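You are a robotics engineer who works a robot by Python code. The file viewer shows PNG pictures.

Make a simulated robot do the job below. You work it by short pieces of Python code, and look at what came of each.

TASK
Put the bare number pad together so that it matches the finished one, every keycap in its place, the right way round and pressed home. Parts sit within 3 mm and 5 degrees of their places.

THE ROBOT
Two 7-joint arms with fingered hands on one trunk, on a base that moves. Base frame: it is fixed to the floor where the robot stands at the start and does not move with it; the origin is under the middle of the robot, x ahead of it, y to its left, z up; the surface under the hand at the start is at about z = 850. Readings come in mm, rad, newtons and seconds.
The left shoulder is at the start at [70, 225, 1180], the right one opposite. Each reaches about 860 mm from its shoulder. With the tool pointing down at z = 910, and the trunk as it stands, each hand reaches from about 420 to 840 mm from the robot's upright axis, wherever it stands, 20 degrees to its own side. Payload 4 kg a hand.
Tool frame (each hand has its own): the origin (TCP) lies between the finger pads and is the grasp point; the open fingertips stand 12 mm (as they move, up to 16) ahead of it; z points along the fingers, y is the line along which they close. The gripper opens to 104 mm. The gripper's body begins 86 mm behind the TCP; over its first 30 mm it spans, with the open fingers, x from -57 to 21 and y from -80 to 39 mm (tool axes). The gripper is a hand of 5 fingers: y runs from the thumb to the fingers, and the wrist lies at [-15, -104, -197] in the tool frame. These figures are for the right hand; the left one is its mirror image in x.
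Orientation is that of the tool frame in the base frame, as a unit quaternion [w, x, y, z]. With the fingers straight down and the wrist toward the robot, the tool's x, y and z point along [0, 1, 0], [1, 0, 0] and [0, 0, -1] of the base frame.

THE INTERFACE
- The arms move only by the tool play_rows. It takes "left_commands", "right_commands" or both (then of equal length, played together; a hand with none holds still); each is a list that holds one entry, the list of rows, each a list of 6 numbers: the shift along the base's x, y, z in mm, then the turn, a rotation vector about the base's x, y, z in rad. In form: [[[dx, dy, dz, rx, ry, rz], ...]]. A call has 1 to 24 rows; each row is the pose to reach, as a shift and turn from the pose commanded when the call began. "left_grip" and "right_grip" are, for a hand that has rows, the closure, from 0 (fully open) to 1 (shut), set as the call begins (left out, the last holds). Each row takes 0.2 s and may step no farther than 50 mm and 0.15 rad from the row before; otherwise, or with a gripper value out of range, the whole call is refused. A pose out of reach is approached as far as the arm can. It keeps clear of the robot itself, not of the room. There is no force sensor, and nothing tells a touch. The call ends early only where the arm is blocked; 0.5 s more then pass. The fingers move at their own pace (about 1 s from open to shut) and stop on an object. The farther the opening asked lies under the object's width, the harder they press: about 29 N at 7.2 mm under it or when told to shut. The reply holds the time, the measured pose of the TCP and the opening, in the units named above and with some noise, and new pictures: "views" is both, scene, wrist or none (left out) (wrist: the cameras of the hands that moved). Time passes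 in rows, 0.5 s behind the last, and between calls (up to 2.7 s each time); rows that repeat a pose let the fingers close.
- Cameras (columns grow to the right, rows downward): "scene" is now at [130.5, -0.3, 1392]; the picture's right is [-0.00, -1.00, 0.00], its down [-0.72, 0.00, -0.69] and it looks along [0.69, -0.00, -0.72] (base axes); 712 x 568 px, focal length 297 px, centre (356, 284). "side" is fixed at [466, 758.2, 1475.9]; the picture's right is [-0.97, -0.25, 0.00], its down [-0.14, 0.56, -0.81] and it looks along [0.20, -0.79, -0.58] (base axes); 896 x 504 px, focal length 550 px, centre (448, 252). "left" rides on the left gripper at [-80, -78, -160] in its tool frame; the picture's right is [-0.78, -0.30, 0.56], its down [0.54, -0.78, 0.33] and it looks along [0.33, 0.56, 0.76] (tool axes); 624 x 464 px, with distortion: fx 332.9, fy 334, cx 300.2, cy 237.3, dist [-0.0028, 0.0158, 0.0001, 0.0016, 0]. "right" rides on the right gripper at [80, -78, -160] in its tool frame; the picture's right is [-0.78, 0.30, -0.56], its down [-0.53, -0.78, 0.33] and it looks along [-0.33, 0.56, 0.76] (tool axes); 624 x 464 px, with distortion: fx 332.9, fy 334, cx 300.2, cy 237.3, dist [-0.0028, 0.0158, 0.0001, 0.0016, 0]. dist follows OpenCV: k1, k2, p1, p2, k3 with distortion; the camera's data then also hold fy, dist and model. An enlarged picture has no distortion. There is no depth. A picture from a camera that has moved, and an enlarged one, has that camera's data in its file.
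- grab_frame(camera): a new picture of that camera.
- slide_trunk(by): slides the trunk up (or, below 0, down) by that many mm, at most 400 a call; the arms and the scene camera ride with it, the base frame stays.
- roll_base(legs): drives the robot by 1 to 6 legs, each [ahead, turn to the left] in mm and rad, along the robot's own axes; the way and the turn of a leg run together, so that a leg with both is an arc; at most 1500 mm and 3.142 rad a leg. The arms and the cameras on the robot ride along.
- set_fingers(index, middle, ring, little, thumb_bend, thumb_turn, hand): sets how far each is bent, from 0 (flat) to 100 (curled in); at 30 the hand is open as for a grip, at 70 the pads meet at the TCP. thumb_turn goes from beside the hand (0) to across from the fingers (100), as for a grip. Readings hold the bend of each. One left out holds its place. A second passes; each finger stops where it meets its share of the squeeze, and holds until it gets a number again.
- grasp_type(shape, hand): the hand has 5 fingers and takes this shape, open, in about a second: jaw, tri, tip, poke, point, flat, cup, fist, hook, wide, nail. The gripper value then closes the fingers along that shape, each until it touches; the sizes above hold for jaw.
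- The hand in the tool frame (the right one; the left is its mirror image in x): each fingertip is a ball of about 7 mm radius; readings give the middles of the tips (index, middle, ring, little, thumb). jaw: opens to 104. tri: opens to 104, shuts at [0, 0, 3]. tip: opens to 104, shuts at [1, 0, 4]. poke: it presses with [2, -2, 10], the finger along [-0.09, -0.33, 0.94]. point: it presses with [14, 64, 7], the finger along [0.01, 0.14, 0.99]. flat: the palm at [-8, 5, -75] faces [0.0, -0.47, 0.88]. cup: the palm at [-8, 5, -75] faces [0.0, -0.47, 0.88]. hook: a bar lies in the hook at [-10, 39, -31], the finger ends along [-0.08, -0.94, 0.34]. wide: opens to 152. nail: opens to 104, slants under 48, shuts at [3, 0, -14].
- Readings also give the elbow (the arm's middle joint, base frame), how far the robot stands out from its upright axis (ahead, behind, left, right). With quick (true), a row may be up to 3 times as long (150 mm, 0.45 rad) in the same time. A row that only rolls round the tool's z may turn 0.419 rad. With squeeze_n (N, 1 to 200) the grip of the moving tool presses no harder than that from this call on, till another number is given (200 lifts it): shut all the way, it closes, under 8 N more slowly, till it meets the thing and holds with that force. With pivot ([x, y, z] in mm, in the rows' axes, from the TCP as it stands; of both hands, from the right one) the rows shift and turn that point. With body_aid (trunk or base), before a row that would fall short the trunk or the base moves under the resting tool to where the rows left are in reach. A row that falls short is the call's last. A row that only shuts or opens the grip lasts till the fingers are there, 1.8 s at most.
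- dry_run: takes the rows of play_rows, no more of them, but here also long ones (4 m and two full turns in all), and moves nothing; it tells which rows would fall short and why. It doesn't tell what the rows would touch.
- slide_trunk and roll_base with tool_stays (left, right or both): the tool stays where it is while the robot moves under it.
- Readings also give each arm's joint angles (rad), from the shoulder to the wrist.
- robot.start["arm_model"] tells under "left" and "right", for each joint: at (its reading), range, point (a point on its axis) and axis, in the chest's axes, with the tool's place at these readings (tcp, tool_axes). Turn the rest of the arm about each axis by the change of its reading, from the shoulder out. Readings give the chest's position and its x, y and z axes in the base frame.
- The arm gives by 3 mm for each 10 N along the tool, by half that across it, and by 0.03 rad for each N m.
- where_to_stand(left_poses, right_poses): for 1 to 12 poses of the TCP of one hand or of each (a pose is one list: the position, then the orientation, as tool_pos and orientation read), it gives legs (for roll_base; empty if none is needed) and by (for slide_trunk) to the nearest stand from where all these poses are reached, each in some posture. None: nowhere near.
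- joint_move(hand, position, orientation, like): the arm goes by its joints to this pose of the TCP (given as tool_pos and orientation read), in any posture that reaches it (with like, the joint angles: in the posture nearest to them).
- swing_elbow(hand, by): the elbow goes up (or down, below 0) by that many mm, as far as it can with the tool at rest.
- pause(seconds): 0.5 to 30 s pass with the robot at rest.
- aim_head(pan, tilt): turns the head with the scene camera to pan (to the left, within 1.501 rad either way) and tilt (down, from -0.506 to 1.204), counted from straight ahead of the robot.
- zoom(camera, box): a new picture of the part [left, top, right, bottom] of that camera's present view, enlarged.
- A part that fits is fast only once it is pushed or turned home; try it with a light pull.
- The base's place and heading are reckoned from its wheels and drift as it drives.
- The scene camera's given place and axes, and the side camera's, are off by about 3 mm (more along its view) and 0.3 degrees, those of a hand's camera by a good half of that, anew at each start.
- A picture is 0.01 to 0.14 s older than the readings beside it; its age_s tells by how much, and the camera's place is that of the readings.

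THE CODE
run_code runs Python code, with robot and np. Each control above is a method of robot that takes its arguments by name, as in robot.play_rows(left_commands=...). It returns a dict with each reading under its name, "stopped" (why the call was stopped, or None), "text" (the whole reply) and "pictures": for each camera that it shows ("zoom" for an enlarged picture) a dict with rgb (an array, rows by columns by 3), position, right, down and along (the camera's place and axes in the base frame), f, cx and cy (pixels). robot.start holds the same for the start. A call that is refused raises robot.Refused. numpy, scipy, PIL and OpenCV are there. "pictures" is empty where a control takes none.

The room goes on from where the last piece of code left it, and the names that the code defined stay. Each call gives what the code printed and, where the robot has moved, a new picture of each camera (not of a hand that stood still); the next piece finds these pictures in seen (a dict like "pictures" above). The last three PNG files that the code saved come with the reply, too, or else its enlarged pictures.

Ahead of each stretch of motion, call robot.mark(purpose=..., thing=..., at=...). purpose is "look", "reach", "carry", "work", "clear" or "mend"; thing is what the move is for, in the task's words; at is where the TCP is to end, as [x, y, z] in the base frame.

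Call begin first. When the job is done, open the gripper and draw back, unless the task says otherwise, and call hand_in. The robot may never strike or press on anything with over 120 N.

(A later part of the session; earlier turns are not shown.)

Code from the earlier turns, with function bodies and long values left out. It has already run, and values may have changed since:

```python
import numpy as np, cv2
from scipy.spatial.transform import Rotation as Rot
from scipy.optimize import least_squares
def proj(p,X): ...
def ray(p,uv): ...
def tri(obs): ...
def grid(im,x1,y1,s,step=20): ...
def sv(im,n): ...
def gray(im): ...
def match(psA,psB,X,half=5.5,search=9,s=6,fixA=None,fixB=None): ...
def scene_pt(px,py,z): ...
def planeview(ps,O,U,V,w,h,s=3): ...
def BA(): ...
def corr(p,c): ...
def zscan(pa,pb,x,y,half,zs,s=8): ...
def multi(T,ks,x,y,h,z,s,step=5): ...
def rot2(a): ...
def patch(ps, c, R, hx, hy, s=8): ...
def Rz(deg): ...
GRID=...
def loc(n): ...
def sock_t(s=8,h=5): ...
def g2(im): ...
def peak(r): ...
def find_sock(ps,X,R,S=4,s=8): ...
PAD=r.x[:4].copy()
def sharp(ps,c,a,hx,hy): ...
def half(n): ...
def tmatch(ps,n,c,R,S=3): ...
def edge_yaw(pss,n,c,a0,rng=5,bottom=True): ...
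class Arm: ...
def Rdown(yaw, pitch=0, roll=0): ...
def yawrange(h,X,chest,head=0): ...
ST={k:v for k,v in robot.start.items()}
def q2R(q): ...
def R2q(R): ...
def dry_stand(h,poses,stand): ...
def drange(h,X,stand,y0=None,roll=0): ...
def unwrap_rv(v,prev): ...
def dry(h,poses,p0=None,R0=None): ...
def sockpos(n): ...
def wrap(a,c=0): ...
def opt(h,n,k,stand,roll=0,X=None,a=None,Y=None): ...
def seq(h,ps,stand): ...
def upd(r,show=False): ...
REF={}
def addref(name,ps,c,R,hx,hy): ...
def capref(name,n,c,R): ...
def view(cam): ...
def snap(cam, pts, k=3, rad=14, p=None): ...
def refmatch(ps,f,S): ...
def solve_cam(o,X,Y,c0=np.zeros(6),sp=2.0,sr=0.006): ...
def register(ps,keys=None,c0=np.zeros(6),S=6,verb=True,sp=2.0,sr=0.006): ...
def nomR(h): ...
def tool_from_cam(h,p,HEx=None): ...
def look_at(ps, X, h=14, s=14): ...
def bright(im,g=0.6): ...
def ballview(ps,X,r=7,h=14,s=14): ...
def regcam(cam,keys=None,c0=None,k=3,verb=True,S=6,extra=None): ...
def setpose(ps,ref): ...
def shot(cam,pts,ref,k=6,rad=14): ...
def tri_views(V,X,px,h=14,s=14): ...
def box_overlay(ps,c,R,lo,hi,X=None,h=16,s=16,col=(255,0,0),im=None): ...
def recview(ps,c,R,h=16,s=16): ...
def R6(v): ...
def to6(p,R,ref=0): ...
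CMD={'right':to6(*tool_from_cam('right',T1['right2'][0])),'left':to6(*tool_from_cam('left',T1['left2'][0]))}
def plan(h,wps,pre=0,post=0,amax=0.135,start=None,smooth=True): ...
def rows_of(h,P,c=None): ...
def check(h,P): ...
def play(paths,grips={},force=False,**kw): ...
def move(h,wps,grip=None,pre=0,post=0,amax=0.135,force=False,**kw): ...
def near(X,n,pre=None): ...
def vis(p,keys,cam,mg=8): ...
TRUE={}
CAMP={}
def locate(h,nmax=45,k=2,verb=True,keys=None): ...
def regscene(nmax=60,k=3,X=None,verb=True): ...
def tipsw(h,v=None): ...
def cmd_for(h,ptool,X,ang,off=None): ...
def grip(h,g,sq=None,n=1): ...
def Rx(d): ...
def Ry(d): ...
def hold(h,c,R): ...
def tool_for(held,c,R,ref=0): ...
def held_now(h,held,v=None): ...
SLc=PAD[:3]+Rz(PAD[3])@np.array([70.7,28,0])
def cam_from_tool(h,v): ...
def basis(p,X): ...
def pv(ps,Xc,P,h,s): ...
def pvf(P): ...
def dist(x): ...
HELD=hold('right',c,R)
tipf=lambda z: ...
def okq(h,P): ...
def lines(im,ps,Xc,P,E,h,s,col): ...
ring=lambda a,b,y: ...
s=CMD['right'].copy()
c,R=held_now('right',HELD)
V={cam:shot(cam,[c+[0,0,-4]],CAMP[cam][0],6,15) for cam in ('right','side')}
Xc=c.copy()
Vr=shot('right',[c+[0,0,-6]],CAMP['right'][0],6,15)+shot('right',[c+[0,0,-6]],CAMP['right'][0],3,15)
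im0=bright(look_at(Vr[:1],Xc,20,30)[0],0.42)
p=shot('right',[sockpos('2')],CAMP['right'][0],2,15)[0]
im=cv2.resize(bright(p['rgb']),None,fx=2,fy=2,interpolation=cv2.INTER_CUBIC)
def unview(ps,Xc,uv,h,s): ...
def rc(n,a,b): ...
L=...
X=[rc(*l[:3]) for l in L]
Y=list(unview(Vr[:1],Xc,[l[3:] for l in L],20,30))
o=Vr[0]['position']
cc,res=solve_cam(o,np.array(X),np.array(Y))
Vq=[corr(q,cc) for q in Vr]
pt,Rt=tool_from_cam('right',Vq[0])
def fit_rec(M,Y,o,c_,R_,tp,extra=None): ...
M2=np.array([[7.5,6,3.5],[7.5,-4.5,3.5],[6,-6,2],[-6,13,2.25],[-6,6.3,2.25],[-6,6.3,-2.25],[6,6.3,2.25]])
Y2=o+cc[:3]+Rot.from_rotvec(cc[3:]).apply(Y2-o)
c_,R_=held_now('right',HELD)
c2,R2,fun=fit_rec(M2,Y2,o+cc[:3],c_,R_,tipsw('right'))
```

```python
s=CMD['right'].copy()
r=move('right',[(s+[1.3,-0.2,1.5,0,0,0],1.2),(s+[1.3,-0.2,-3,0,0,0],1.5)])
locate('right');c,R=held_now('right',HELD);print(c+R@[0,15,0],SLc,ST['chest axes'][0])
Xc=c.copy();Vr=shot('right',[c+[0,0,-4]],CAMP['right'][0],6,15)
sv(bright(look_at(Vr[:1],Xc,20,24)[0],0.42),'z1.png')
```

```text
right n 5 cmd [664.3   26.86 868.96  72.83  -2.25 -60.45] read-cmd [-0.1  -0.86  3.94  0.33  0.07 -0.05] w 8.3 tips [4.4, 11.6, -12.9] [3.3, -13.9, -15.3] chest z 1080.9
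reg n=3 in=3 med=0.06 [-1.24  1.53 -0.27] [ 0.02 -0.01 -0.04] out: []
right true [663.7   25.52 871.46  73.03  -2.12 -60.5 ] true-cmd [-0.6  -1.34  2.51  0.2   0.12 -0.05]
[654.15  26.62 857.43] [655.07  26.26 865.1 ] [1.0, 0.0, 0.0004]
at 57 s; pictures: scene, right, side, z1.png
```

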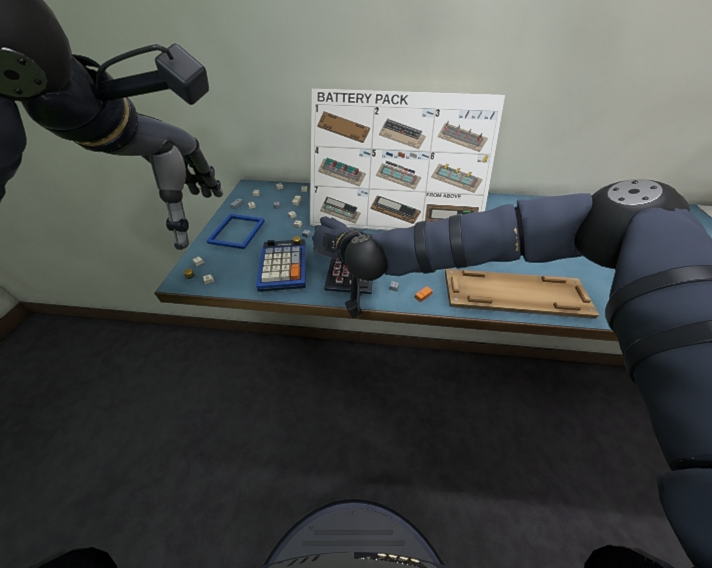

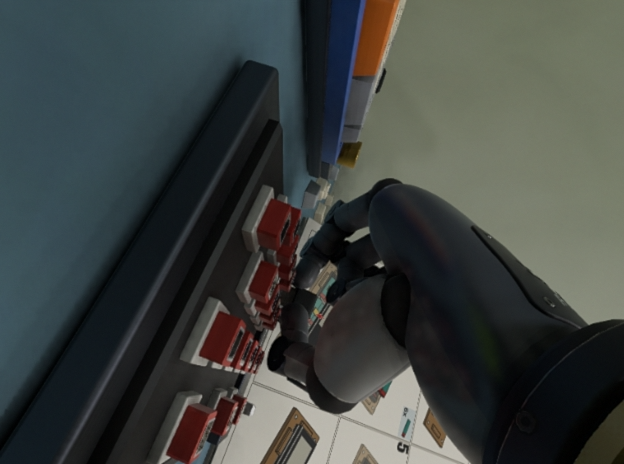

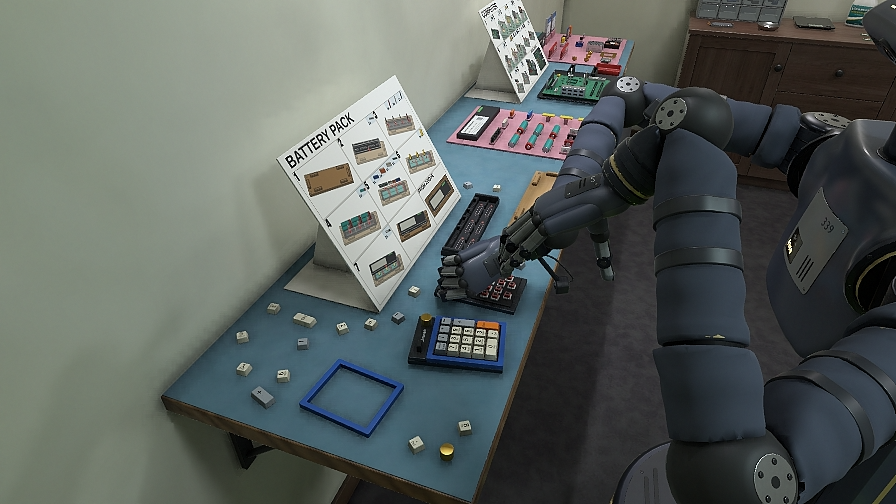

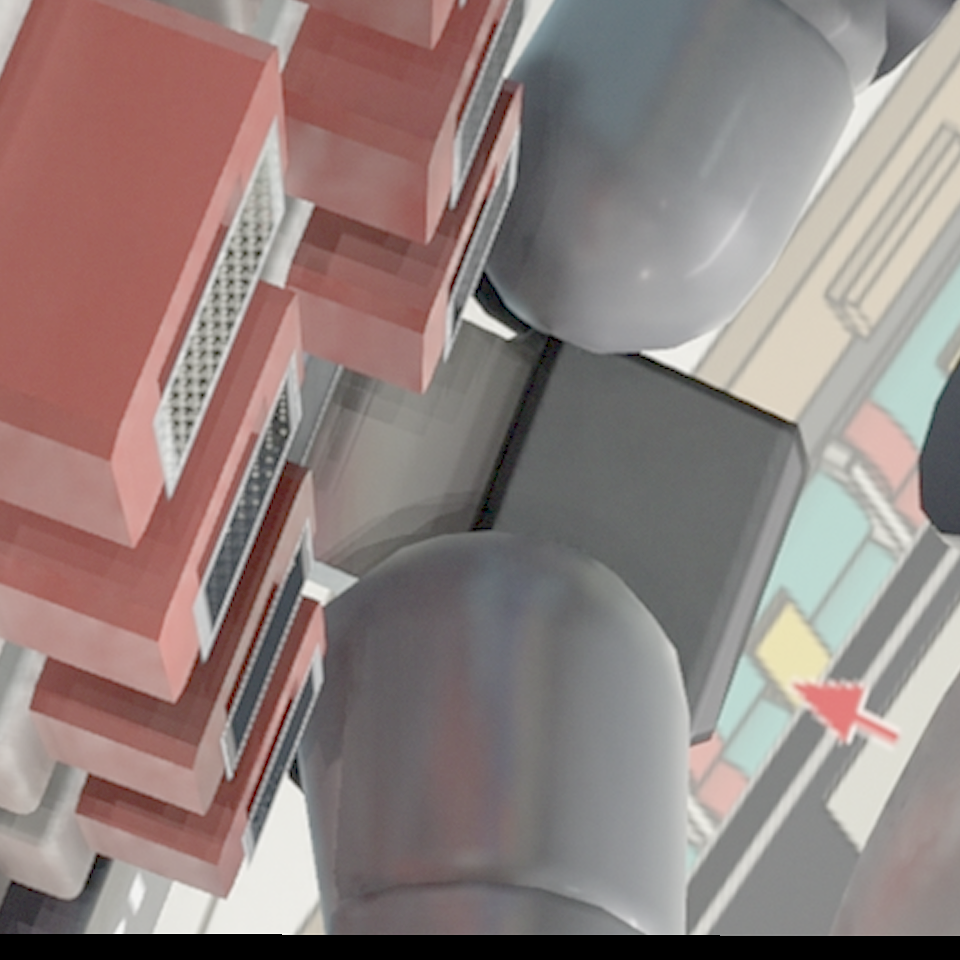

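```python
robot.mark(purpose='mend',thing='receiver plug',at=[660,27,872])
s=CMD['right'].copy()
r=move('right',[(s+[-3.6,0.4,1.0,0,0,0],1.2)])
locate('right');c,R=held_now('right',HELD);print(c+R@[0,15,0],SLc,ST['chest axes'][0])
Vr=shot('right',[c+[0,0,-4]],CAMP['right'][0],6,15)
sv(bright(look_at(Vr[:1],Xc,20,24)[0],0.42),'z1.png')
```

```text
right n 4 cmd [660.7   27.26 869.96  72.83  -2.25 -60.45] read-cmd [ 1.1  -0.96  1.64  0.29  0.22 -0.03] w 7.6 tips [3.7, 10.9, -12.8] [3.3, -13.9, -15.3] chest z 1080.9
reg n=3 in=3 med=0.05 [-1.16  0.79 -0.38] [-0.16 -0.04  0.01] out: []
right true [661.46  25.63 870.98  73.1   -2.16 -60.55] true-cmd [ 0.76 -1.63  1.02  0.27  0.08 -0.1 ]
[651.92  26.69 856.94] [655.07  26.26 865.1 ] [1.0, 0.0001, -0.0001]
at 58 s; pictures: scene, right, side, z1.png
```

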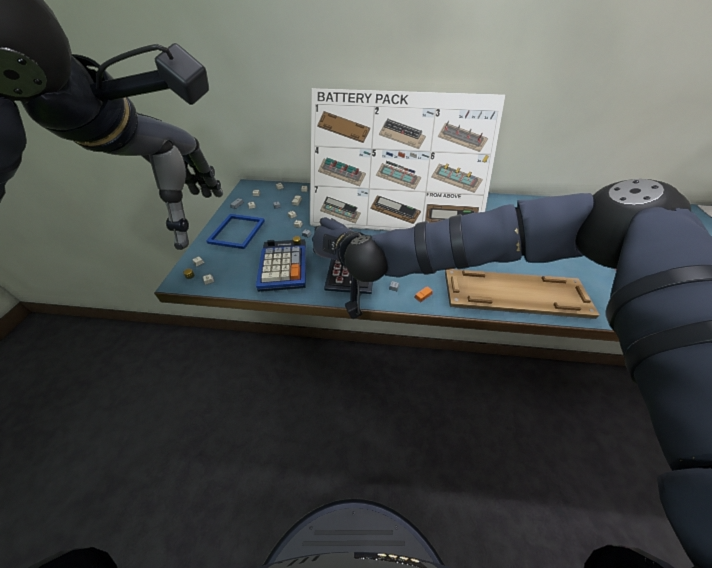

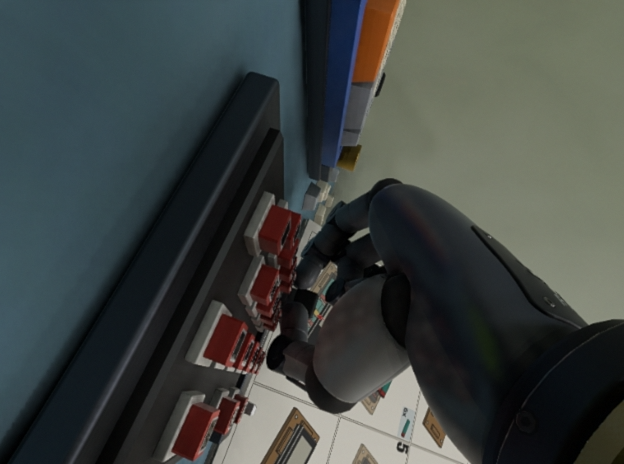

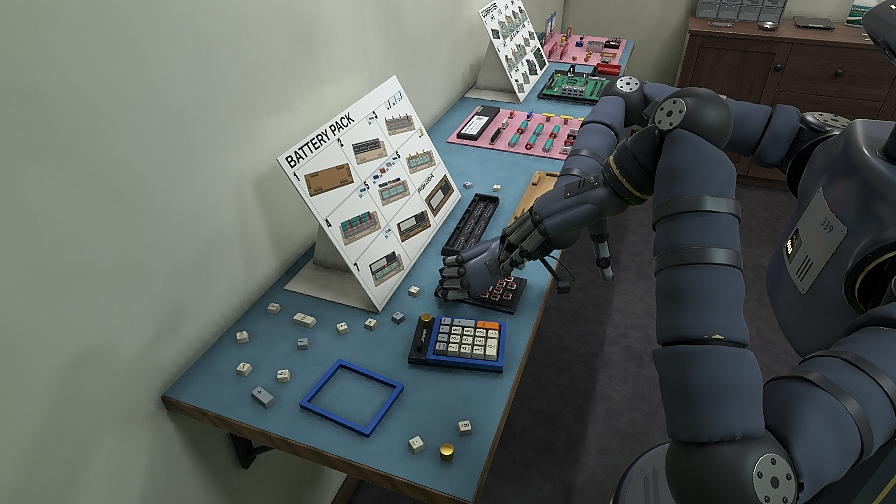

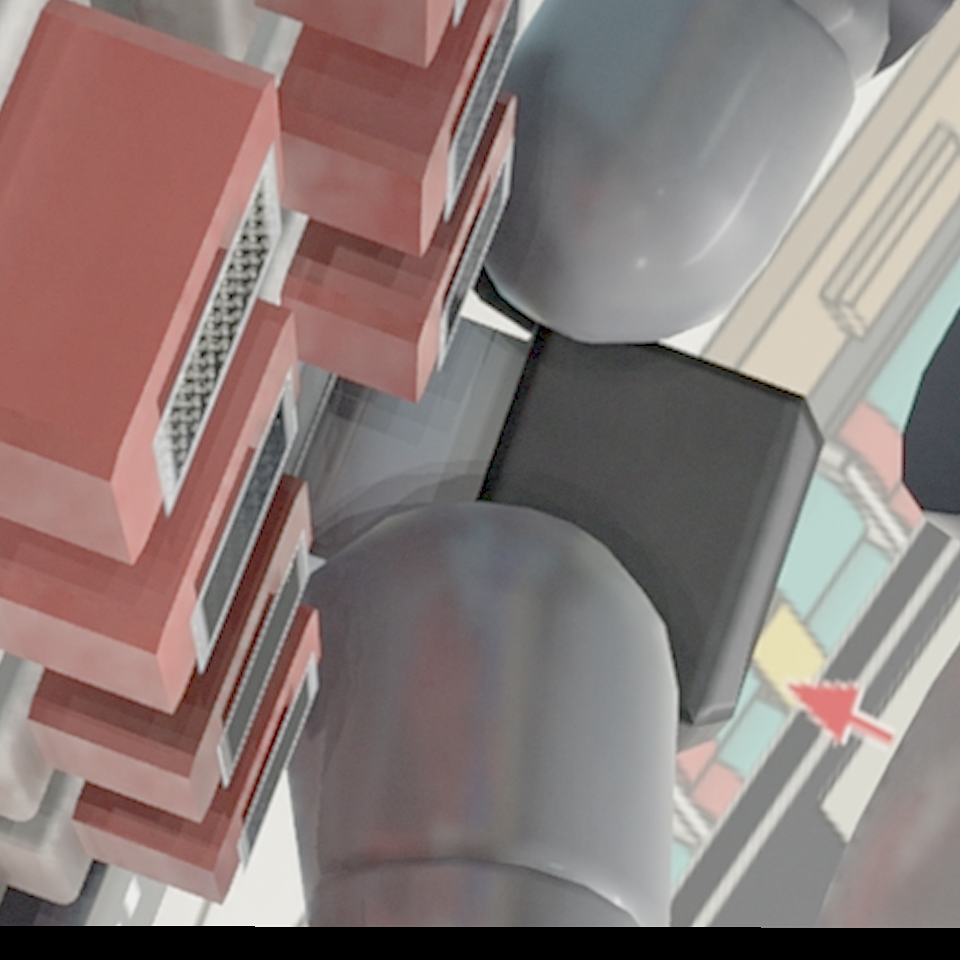

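```python
s=CMD['right'].copy()
r=move('right',[(s+[-1.3,0.15,-0.3,0,0,0],0.8)])
Vr=[corr(q,np.zeros(6)) for q in snap('right',[Xc],6,15)];a1=bright(look_at(Vr[:1],Xc,20,20)[0],0.42)
r=grip('right',0.84)
Vr=[corr(q,np.zeros(6)) for q in snap('right',[Xc],6,15)];a2=bright(look_at(Vr[:1],Xc,20,20)[0],0.42)
sv(np.hstack([a1,a2]),'z1.png')
```

```text
right n 2 cmd [659.4   27.41 869.66  72.83  -2.25 -60.45] read-cmd [ 0.6  -0.51  1.84  0.29  0.22 -0.03] w 7.6 tips [3.7, 10.9, -12.8] [3.3, -13.9, -15.3] chest z 1080.9
right n 1 cmd [659.4   27.41 869.66  72.83  -2.25 -60.45] read-cmd [ 0.7  -0.71  1.64  0.29  0.22 -0.03] w 17.1 tips [3.3, 16.2, -13.3] [3.6, -16.8, -15.0] chest z 1080.9
at 60 s; pictures: scene, right, side, z1.png
```

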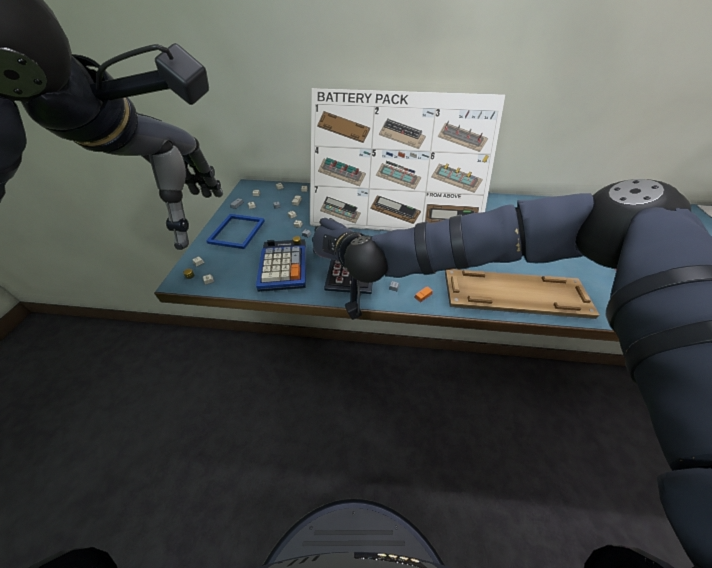

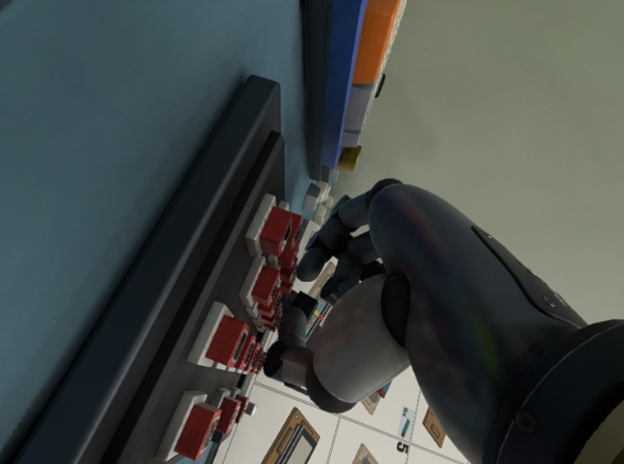

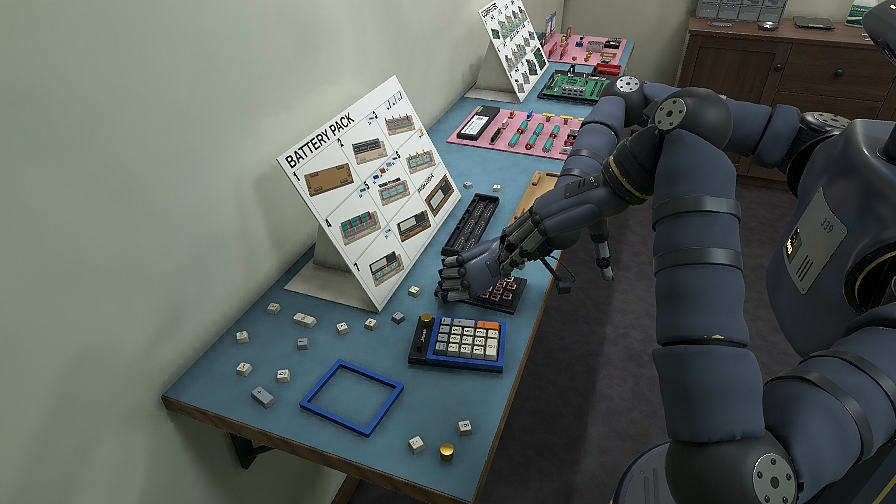

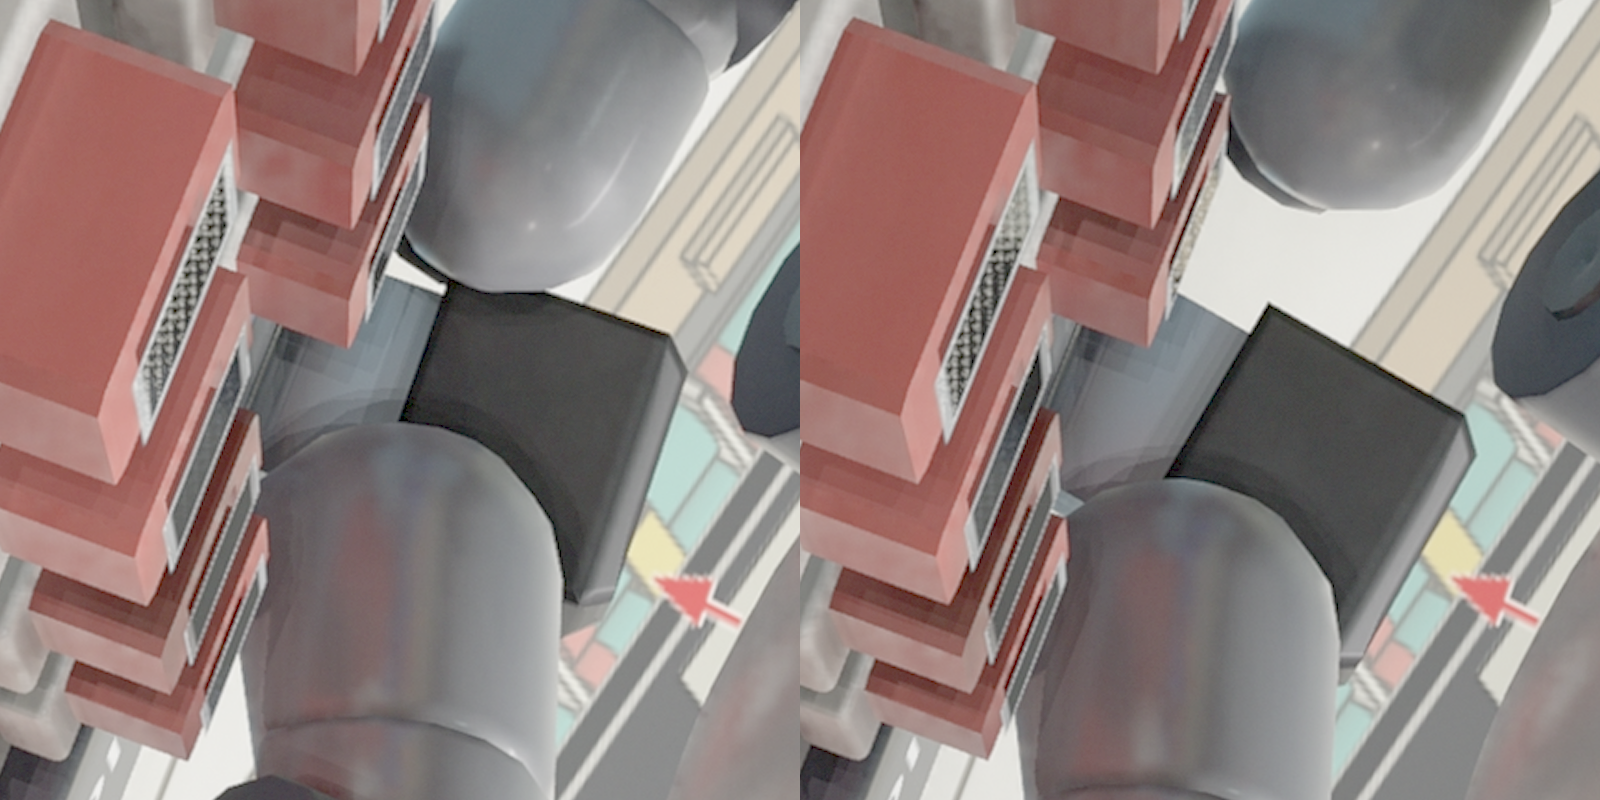

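```python
robot.mark(purpose='clear',thing='receiver plug',at=[645,15,935])
s=CMD['right'].copy()
r=move('right',[(s+[-3,-1,8,0,0,0],4),(s+[-8,-1,28,0,0,0],12),([645,15,935,35,0,0],25)])
locate('right');regscene()
Xc=SLc+[0,0,10]
V={cam:shot(cam,[Xc],CAMP[cam][0],6,15) for cam in ('right','scene','side','left')}
sv(np.vstack([np.hstack([bright(look_at(V[k],Xc,18,16)[0],0.5) for k in ks]) for ks in (('right','scene'),('side','left'))]),'z1.png')
```

```text
right n 15 cmd [645.  15. 935.  35.   0.   0.] read-cmd [ 0.6  -1.4   3.2  -0.03  0.05  0.15] w 17.2 tips [3.3, 16.2, -13.3] [3.6, -16.8, -15.0] chest z 1079.4
reg n=31 in=31 med=0.02 [1.03 0.4  0.59] [-0.06 -0.04 -0.05] out: []
right true [645.44  13.5  936.09  34.85   0.06   0.02] true-cmd [ 0.44 -1.5   1.09 -0.15  0.06  0.02]
reg n=42 in=42 med=0.04 [-2.47 -1.37  2.13] [-0.21  0.22 -0.04] out: []
at 64 s; pictures: scene, right, side, z1.png
```

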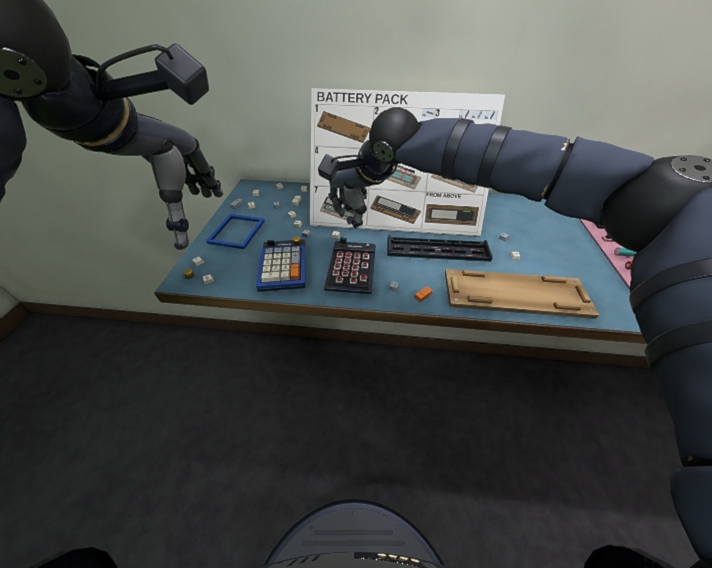

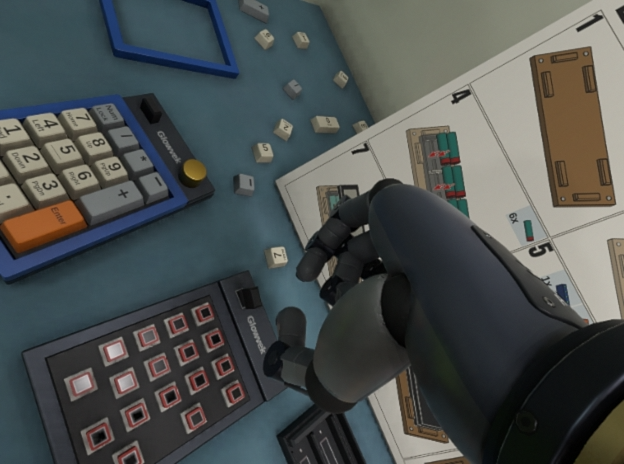

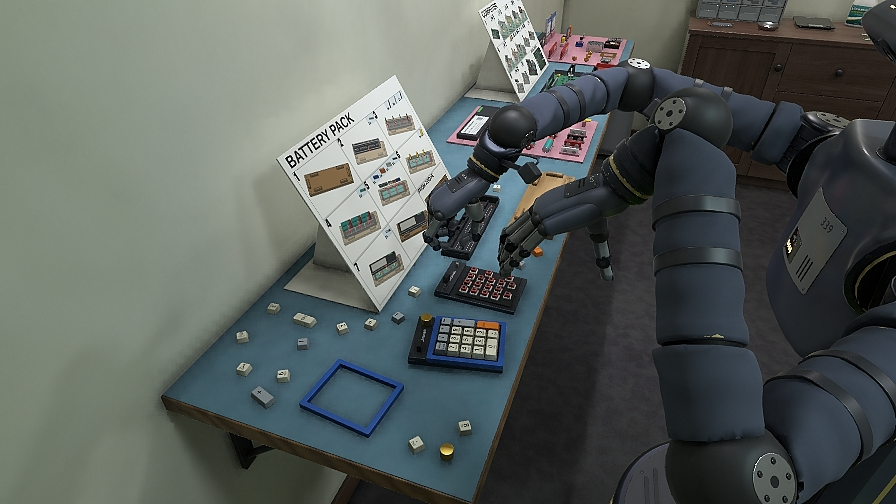

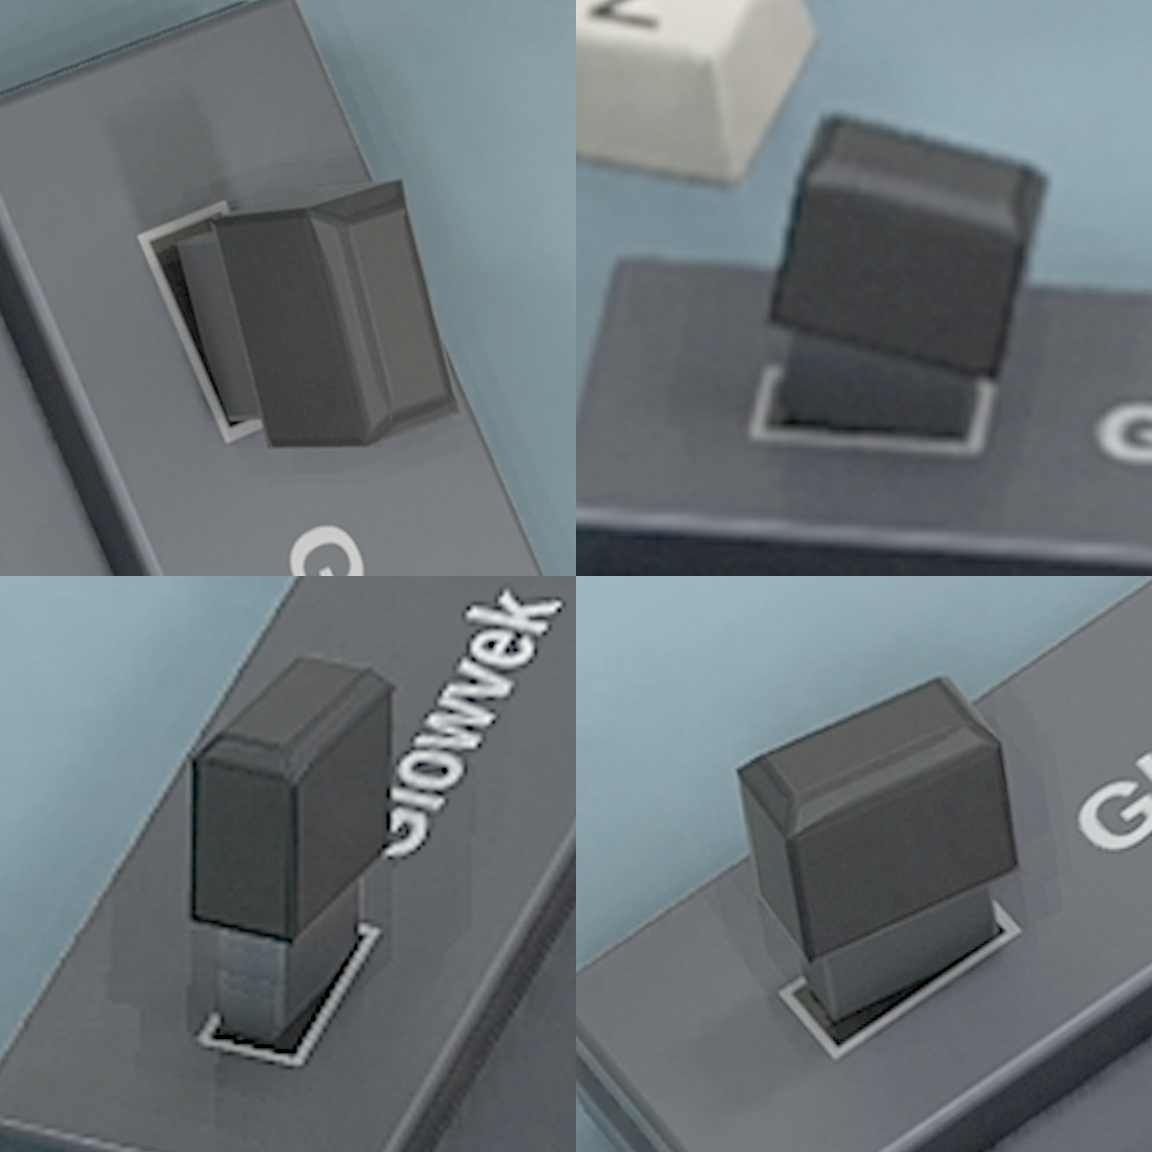

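```python
TOP,res=tri_views(V,Xc,{'right':(397,310),'scene':(346,163),'side':(291,125),'left':(290,159)},18,16);print(TOP,res,Rz(PAD[3]).T@(TOP-SLc))
robot.mark(purpose='reach',thing='receiver plug',at=[*TOP[:2],TOP[2]+10])
r=upd(robot.grasp_type(shape='poke',hand='right'));print(r['right_fingertips'],r['right_bend'])
tip=np.array(ST['right_fingertips'][0])
ang=[30,17,4]
print(Rdown(*ang)@np.array([-0.09,-0.33,0.94]),[Rdown(*ang)@(np.array(t)-tip) for t in ST['right_fingertips']])
```

```text
[655.76  22.34 884.58] [0.21, 0.14, 0.25, 0.31] [ 1.1  -3.82 19.48]
[[1.4, 5.9, 4.5], [-8.7, -3.5, -40.4], [-25.3, -7.0, -51.5], [-38.9, -9.1, -54.1], [10.3, 0.6, -39.1]] [68.0, 90.0, 92.0, 91.0, 100.0, 94.0]
[-0.02 -0.04 -1.  ] [array([0., 0., 0.]), array([-12.34, -22.38,  39.41]), array([ -9.09, -40.51,  47.87]), array([ -4.37, -53.66,  48.83]), array([-18.48,  -3.93,  40.64])]
at 65 s; pictures: scene, right, side
```

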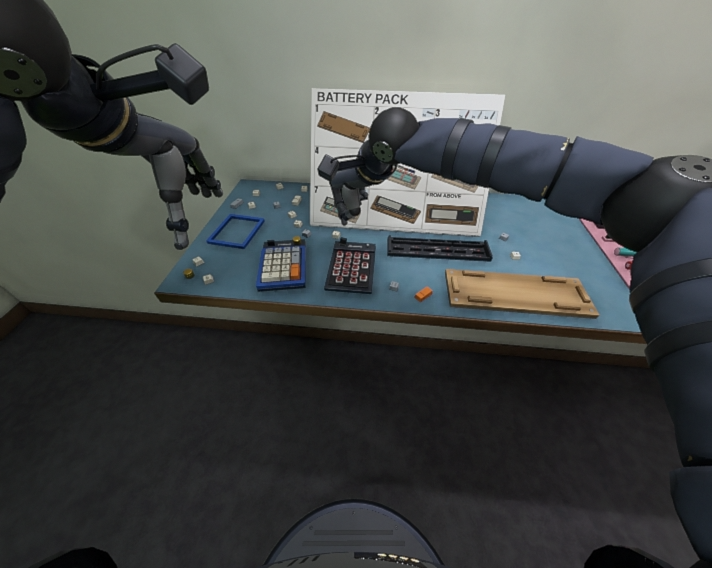

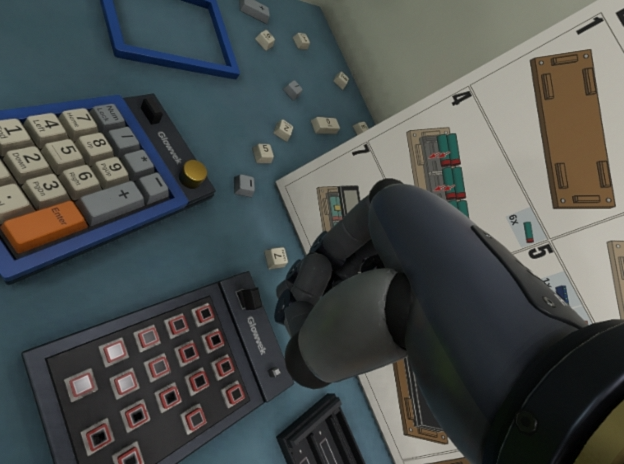

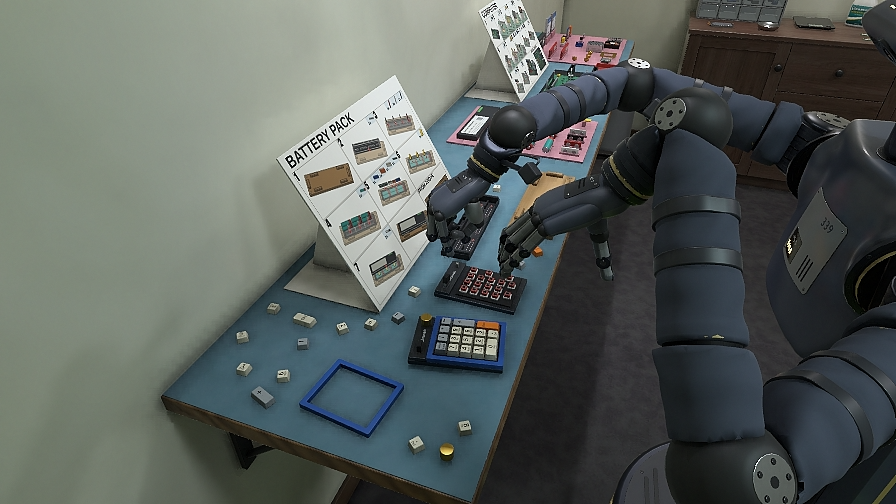

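```python
ang=[30,15,4]
g=cmd_for('right',tip+[0.3,0,-0.2],TOP+[0,0,12],ang)
r=move('right',[(g+[0,0,8,0,0,0],15),(g,5)])
locate('right');regscene();tips=tipsw('right');print(tips[0],TOP)
V={cam:shot(cam,[tips[0]],CAMP[cam][0],6,15) for cam in ('right','scene','side','left')}
sv(np.hstack([ballview(V[k],tips[0],6.8,18,12) for k in V]),'z1.png')
```

```text
right n 5 cmd [650.44  18.72 897.99  30.15  14.94   3.98] read-cmd [ 1.76 -1.42  1.91 -0.05  0.07 -0.08] w 0.0 tips [1.6, 0.5, 2.3] [6.8, -2.9, -40.6] chest z 1079.4
reg n=32 in=32 med=0.02 [ 0.48 -0.75  0.63] [-0.14 -0.02 -0.05] out: []
right true [651.67  18.76 899.28  30.06  14.99   3.77] true-cmd [ 1.24  0.04  1.28 -0.08  0.05 -0.21]
reg n=38 in=38 med=0.04 [-2.46 -1.23  2.06] [-0.21  0.22 -0.05] out: []
[651.71  20.8  897.29] [655.76  22.34 884.58]
at 67 s; pictures: scene, right, side, z1.png
```

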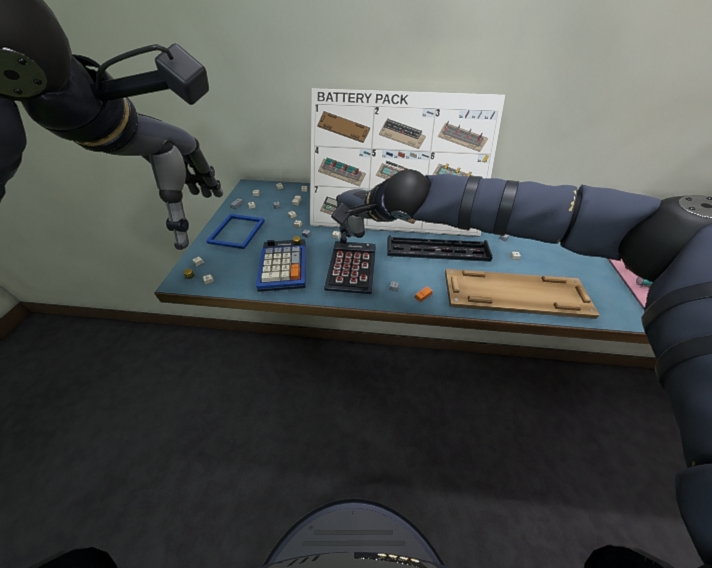

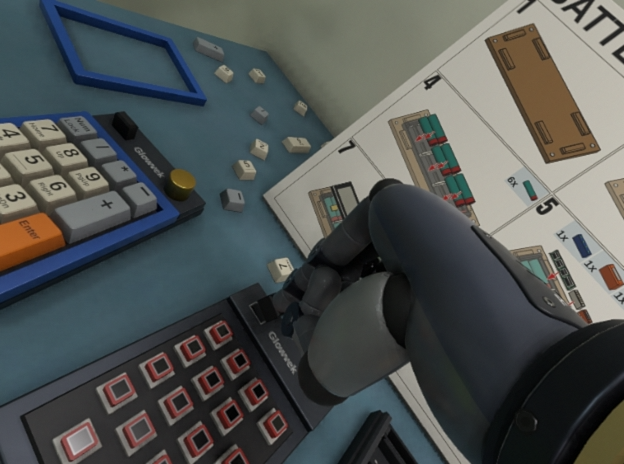

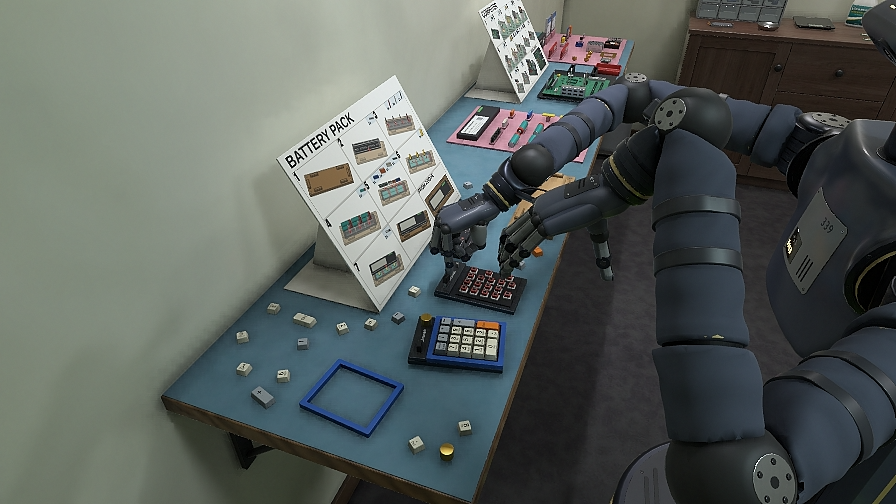

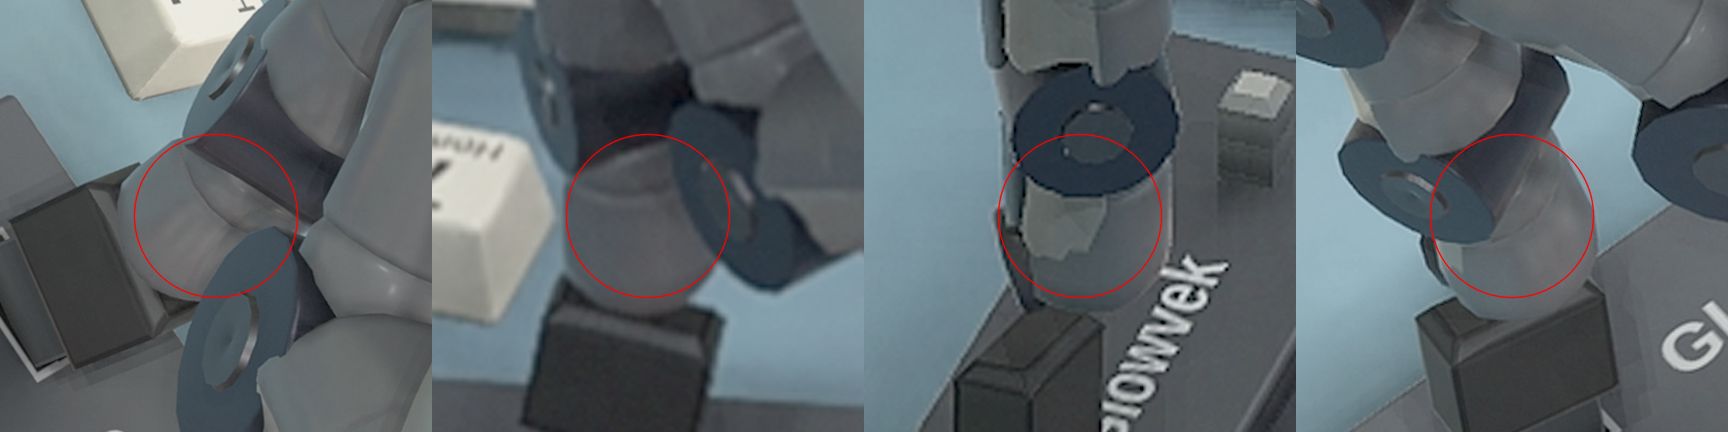

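```python
B,res=tri_views(V,tips[0],{'right':(200,220),'scene':(213,232),'side':(229,232),'left':(221,238)},18,12);print(B,res)
POKE={'right':R6(TRUE['right']).T@(B-TRUE['right'][:3])};print(POKE)
s=CMD['right'].copy();at=lambda X:s+np.array([*(np.array(X,float)-B),0,0,0])
robot.mark(purpose='work',thing='receiver plug',at=[654,25,884])
S0=np.array([*SLc[:2],0])
r=move('right',[(at(TOP+[0,0,9.5]),3),(at(TOP+[0,0,5.6]),1.5),(at(S0+[0,0,890.2]),1.5),(at(S0+[0,0,884.5]),1.5)])
locate('right');v=TRUE['right'];print('ball',v[:3]+R6(v)@POKE['right'])
V={cam:shot(cam,[Xc],CAMP[cam][0],6,15) for cam in ('right','scene','side','left')}
sv(np.hstack([bright(look_at(V[k],Xc+[0,0,3],18,12)[0],0.5) for k in V]),'z1.png')
```

```text
[650.57  21.32 896.29] [0.28, 0.35, 0.18, 0.39]
{'right': array([ 2.57, -0.46,  3.15])}
right n 12 cmd [654.94  23.65 886.2   30.15  14.94   3.98] read-cmd [-0.04 -0.55  6.4   0.04  0.34 -0.08] w 0.0 tips [2.3, 1.2, 3.0] [6.8, -2.9, -40.6] chest z 1082.1
reg n=30 in=30 med=0.02 [-0.3   0.99  0.04] [-0.09  0.01 -0.19] out: []
right true [655.54  23.24 891.42  30.06  15.21   3.87] true-cmd [ 0.6  -0.42  5.21 -0.08  0.27 -0.11]
ball [654.44  25.81 888.44]
at 70 s; pictures: scene, right, side, z1.png
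```

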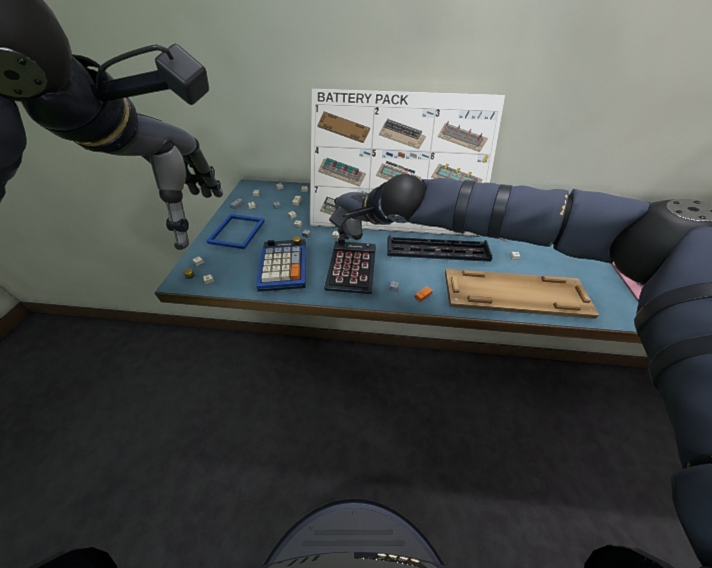

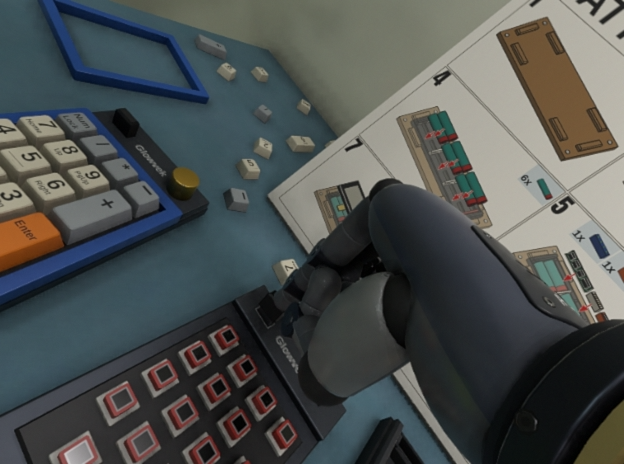

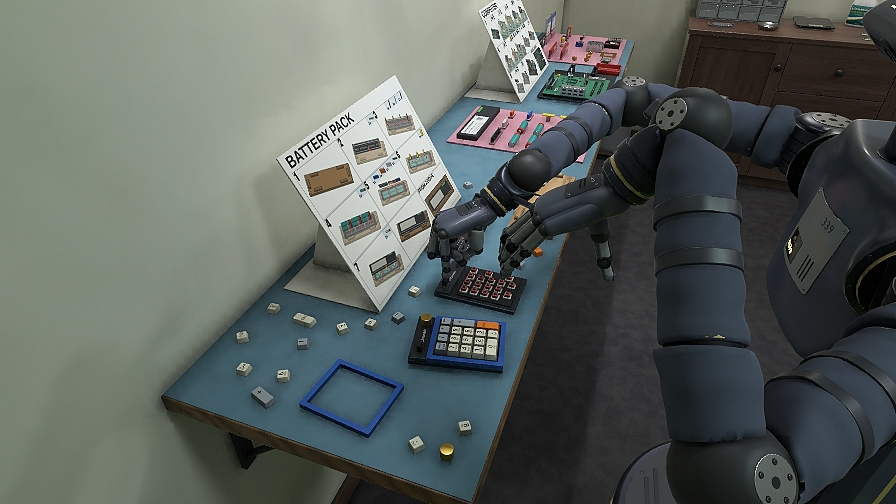

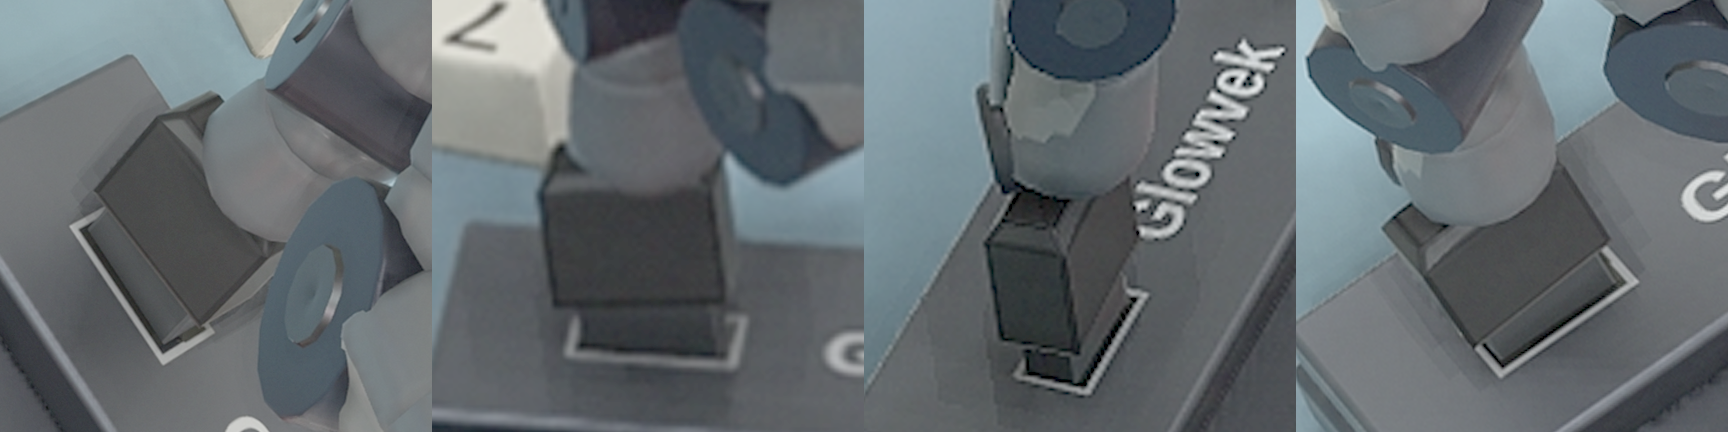

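```python
r=move('right',[(at(S0+[0.3,-0.4,876.5]),1.6)],post=1)
locate('right');v=TRUE['right'];print('ball',v[:3]+R6(v)@POKE['right'])
V={cam:shot(cam,[Xc],CAMP[cam][0],6,15) for cam in ('right','scene','side','left')}
sv(np.hstack([bright(look_at(V[k],Xc,18,12)[0],0.5) for k in V]),'z1.png')
```

```text
right n 7 cmd [655.24  23.25 878.2   30.15  14.94   3.98] read-cmd [ 0.46 -0.15  9.    0.12  0.7  -0.01] w 0.0 tips [2.3, 1.2, 3.0] [6.8, -2.9, -40.6] chest z 1080.4
reg n=30 in=30 med=0.02 [0.61 0.4  0.7 ] [-0.19 -0.04 -0.1 ] out: []
right true [655.44  22.68 886.45  30.13  15.53   3.86] true-cmd [ 0.2  -0.57  8.24 -0.01  0.59 -0.12]
ball [654.34  25.26 883.47]
at 71 s; pictures: scene, right, side, z1.png
```

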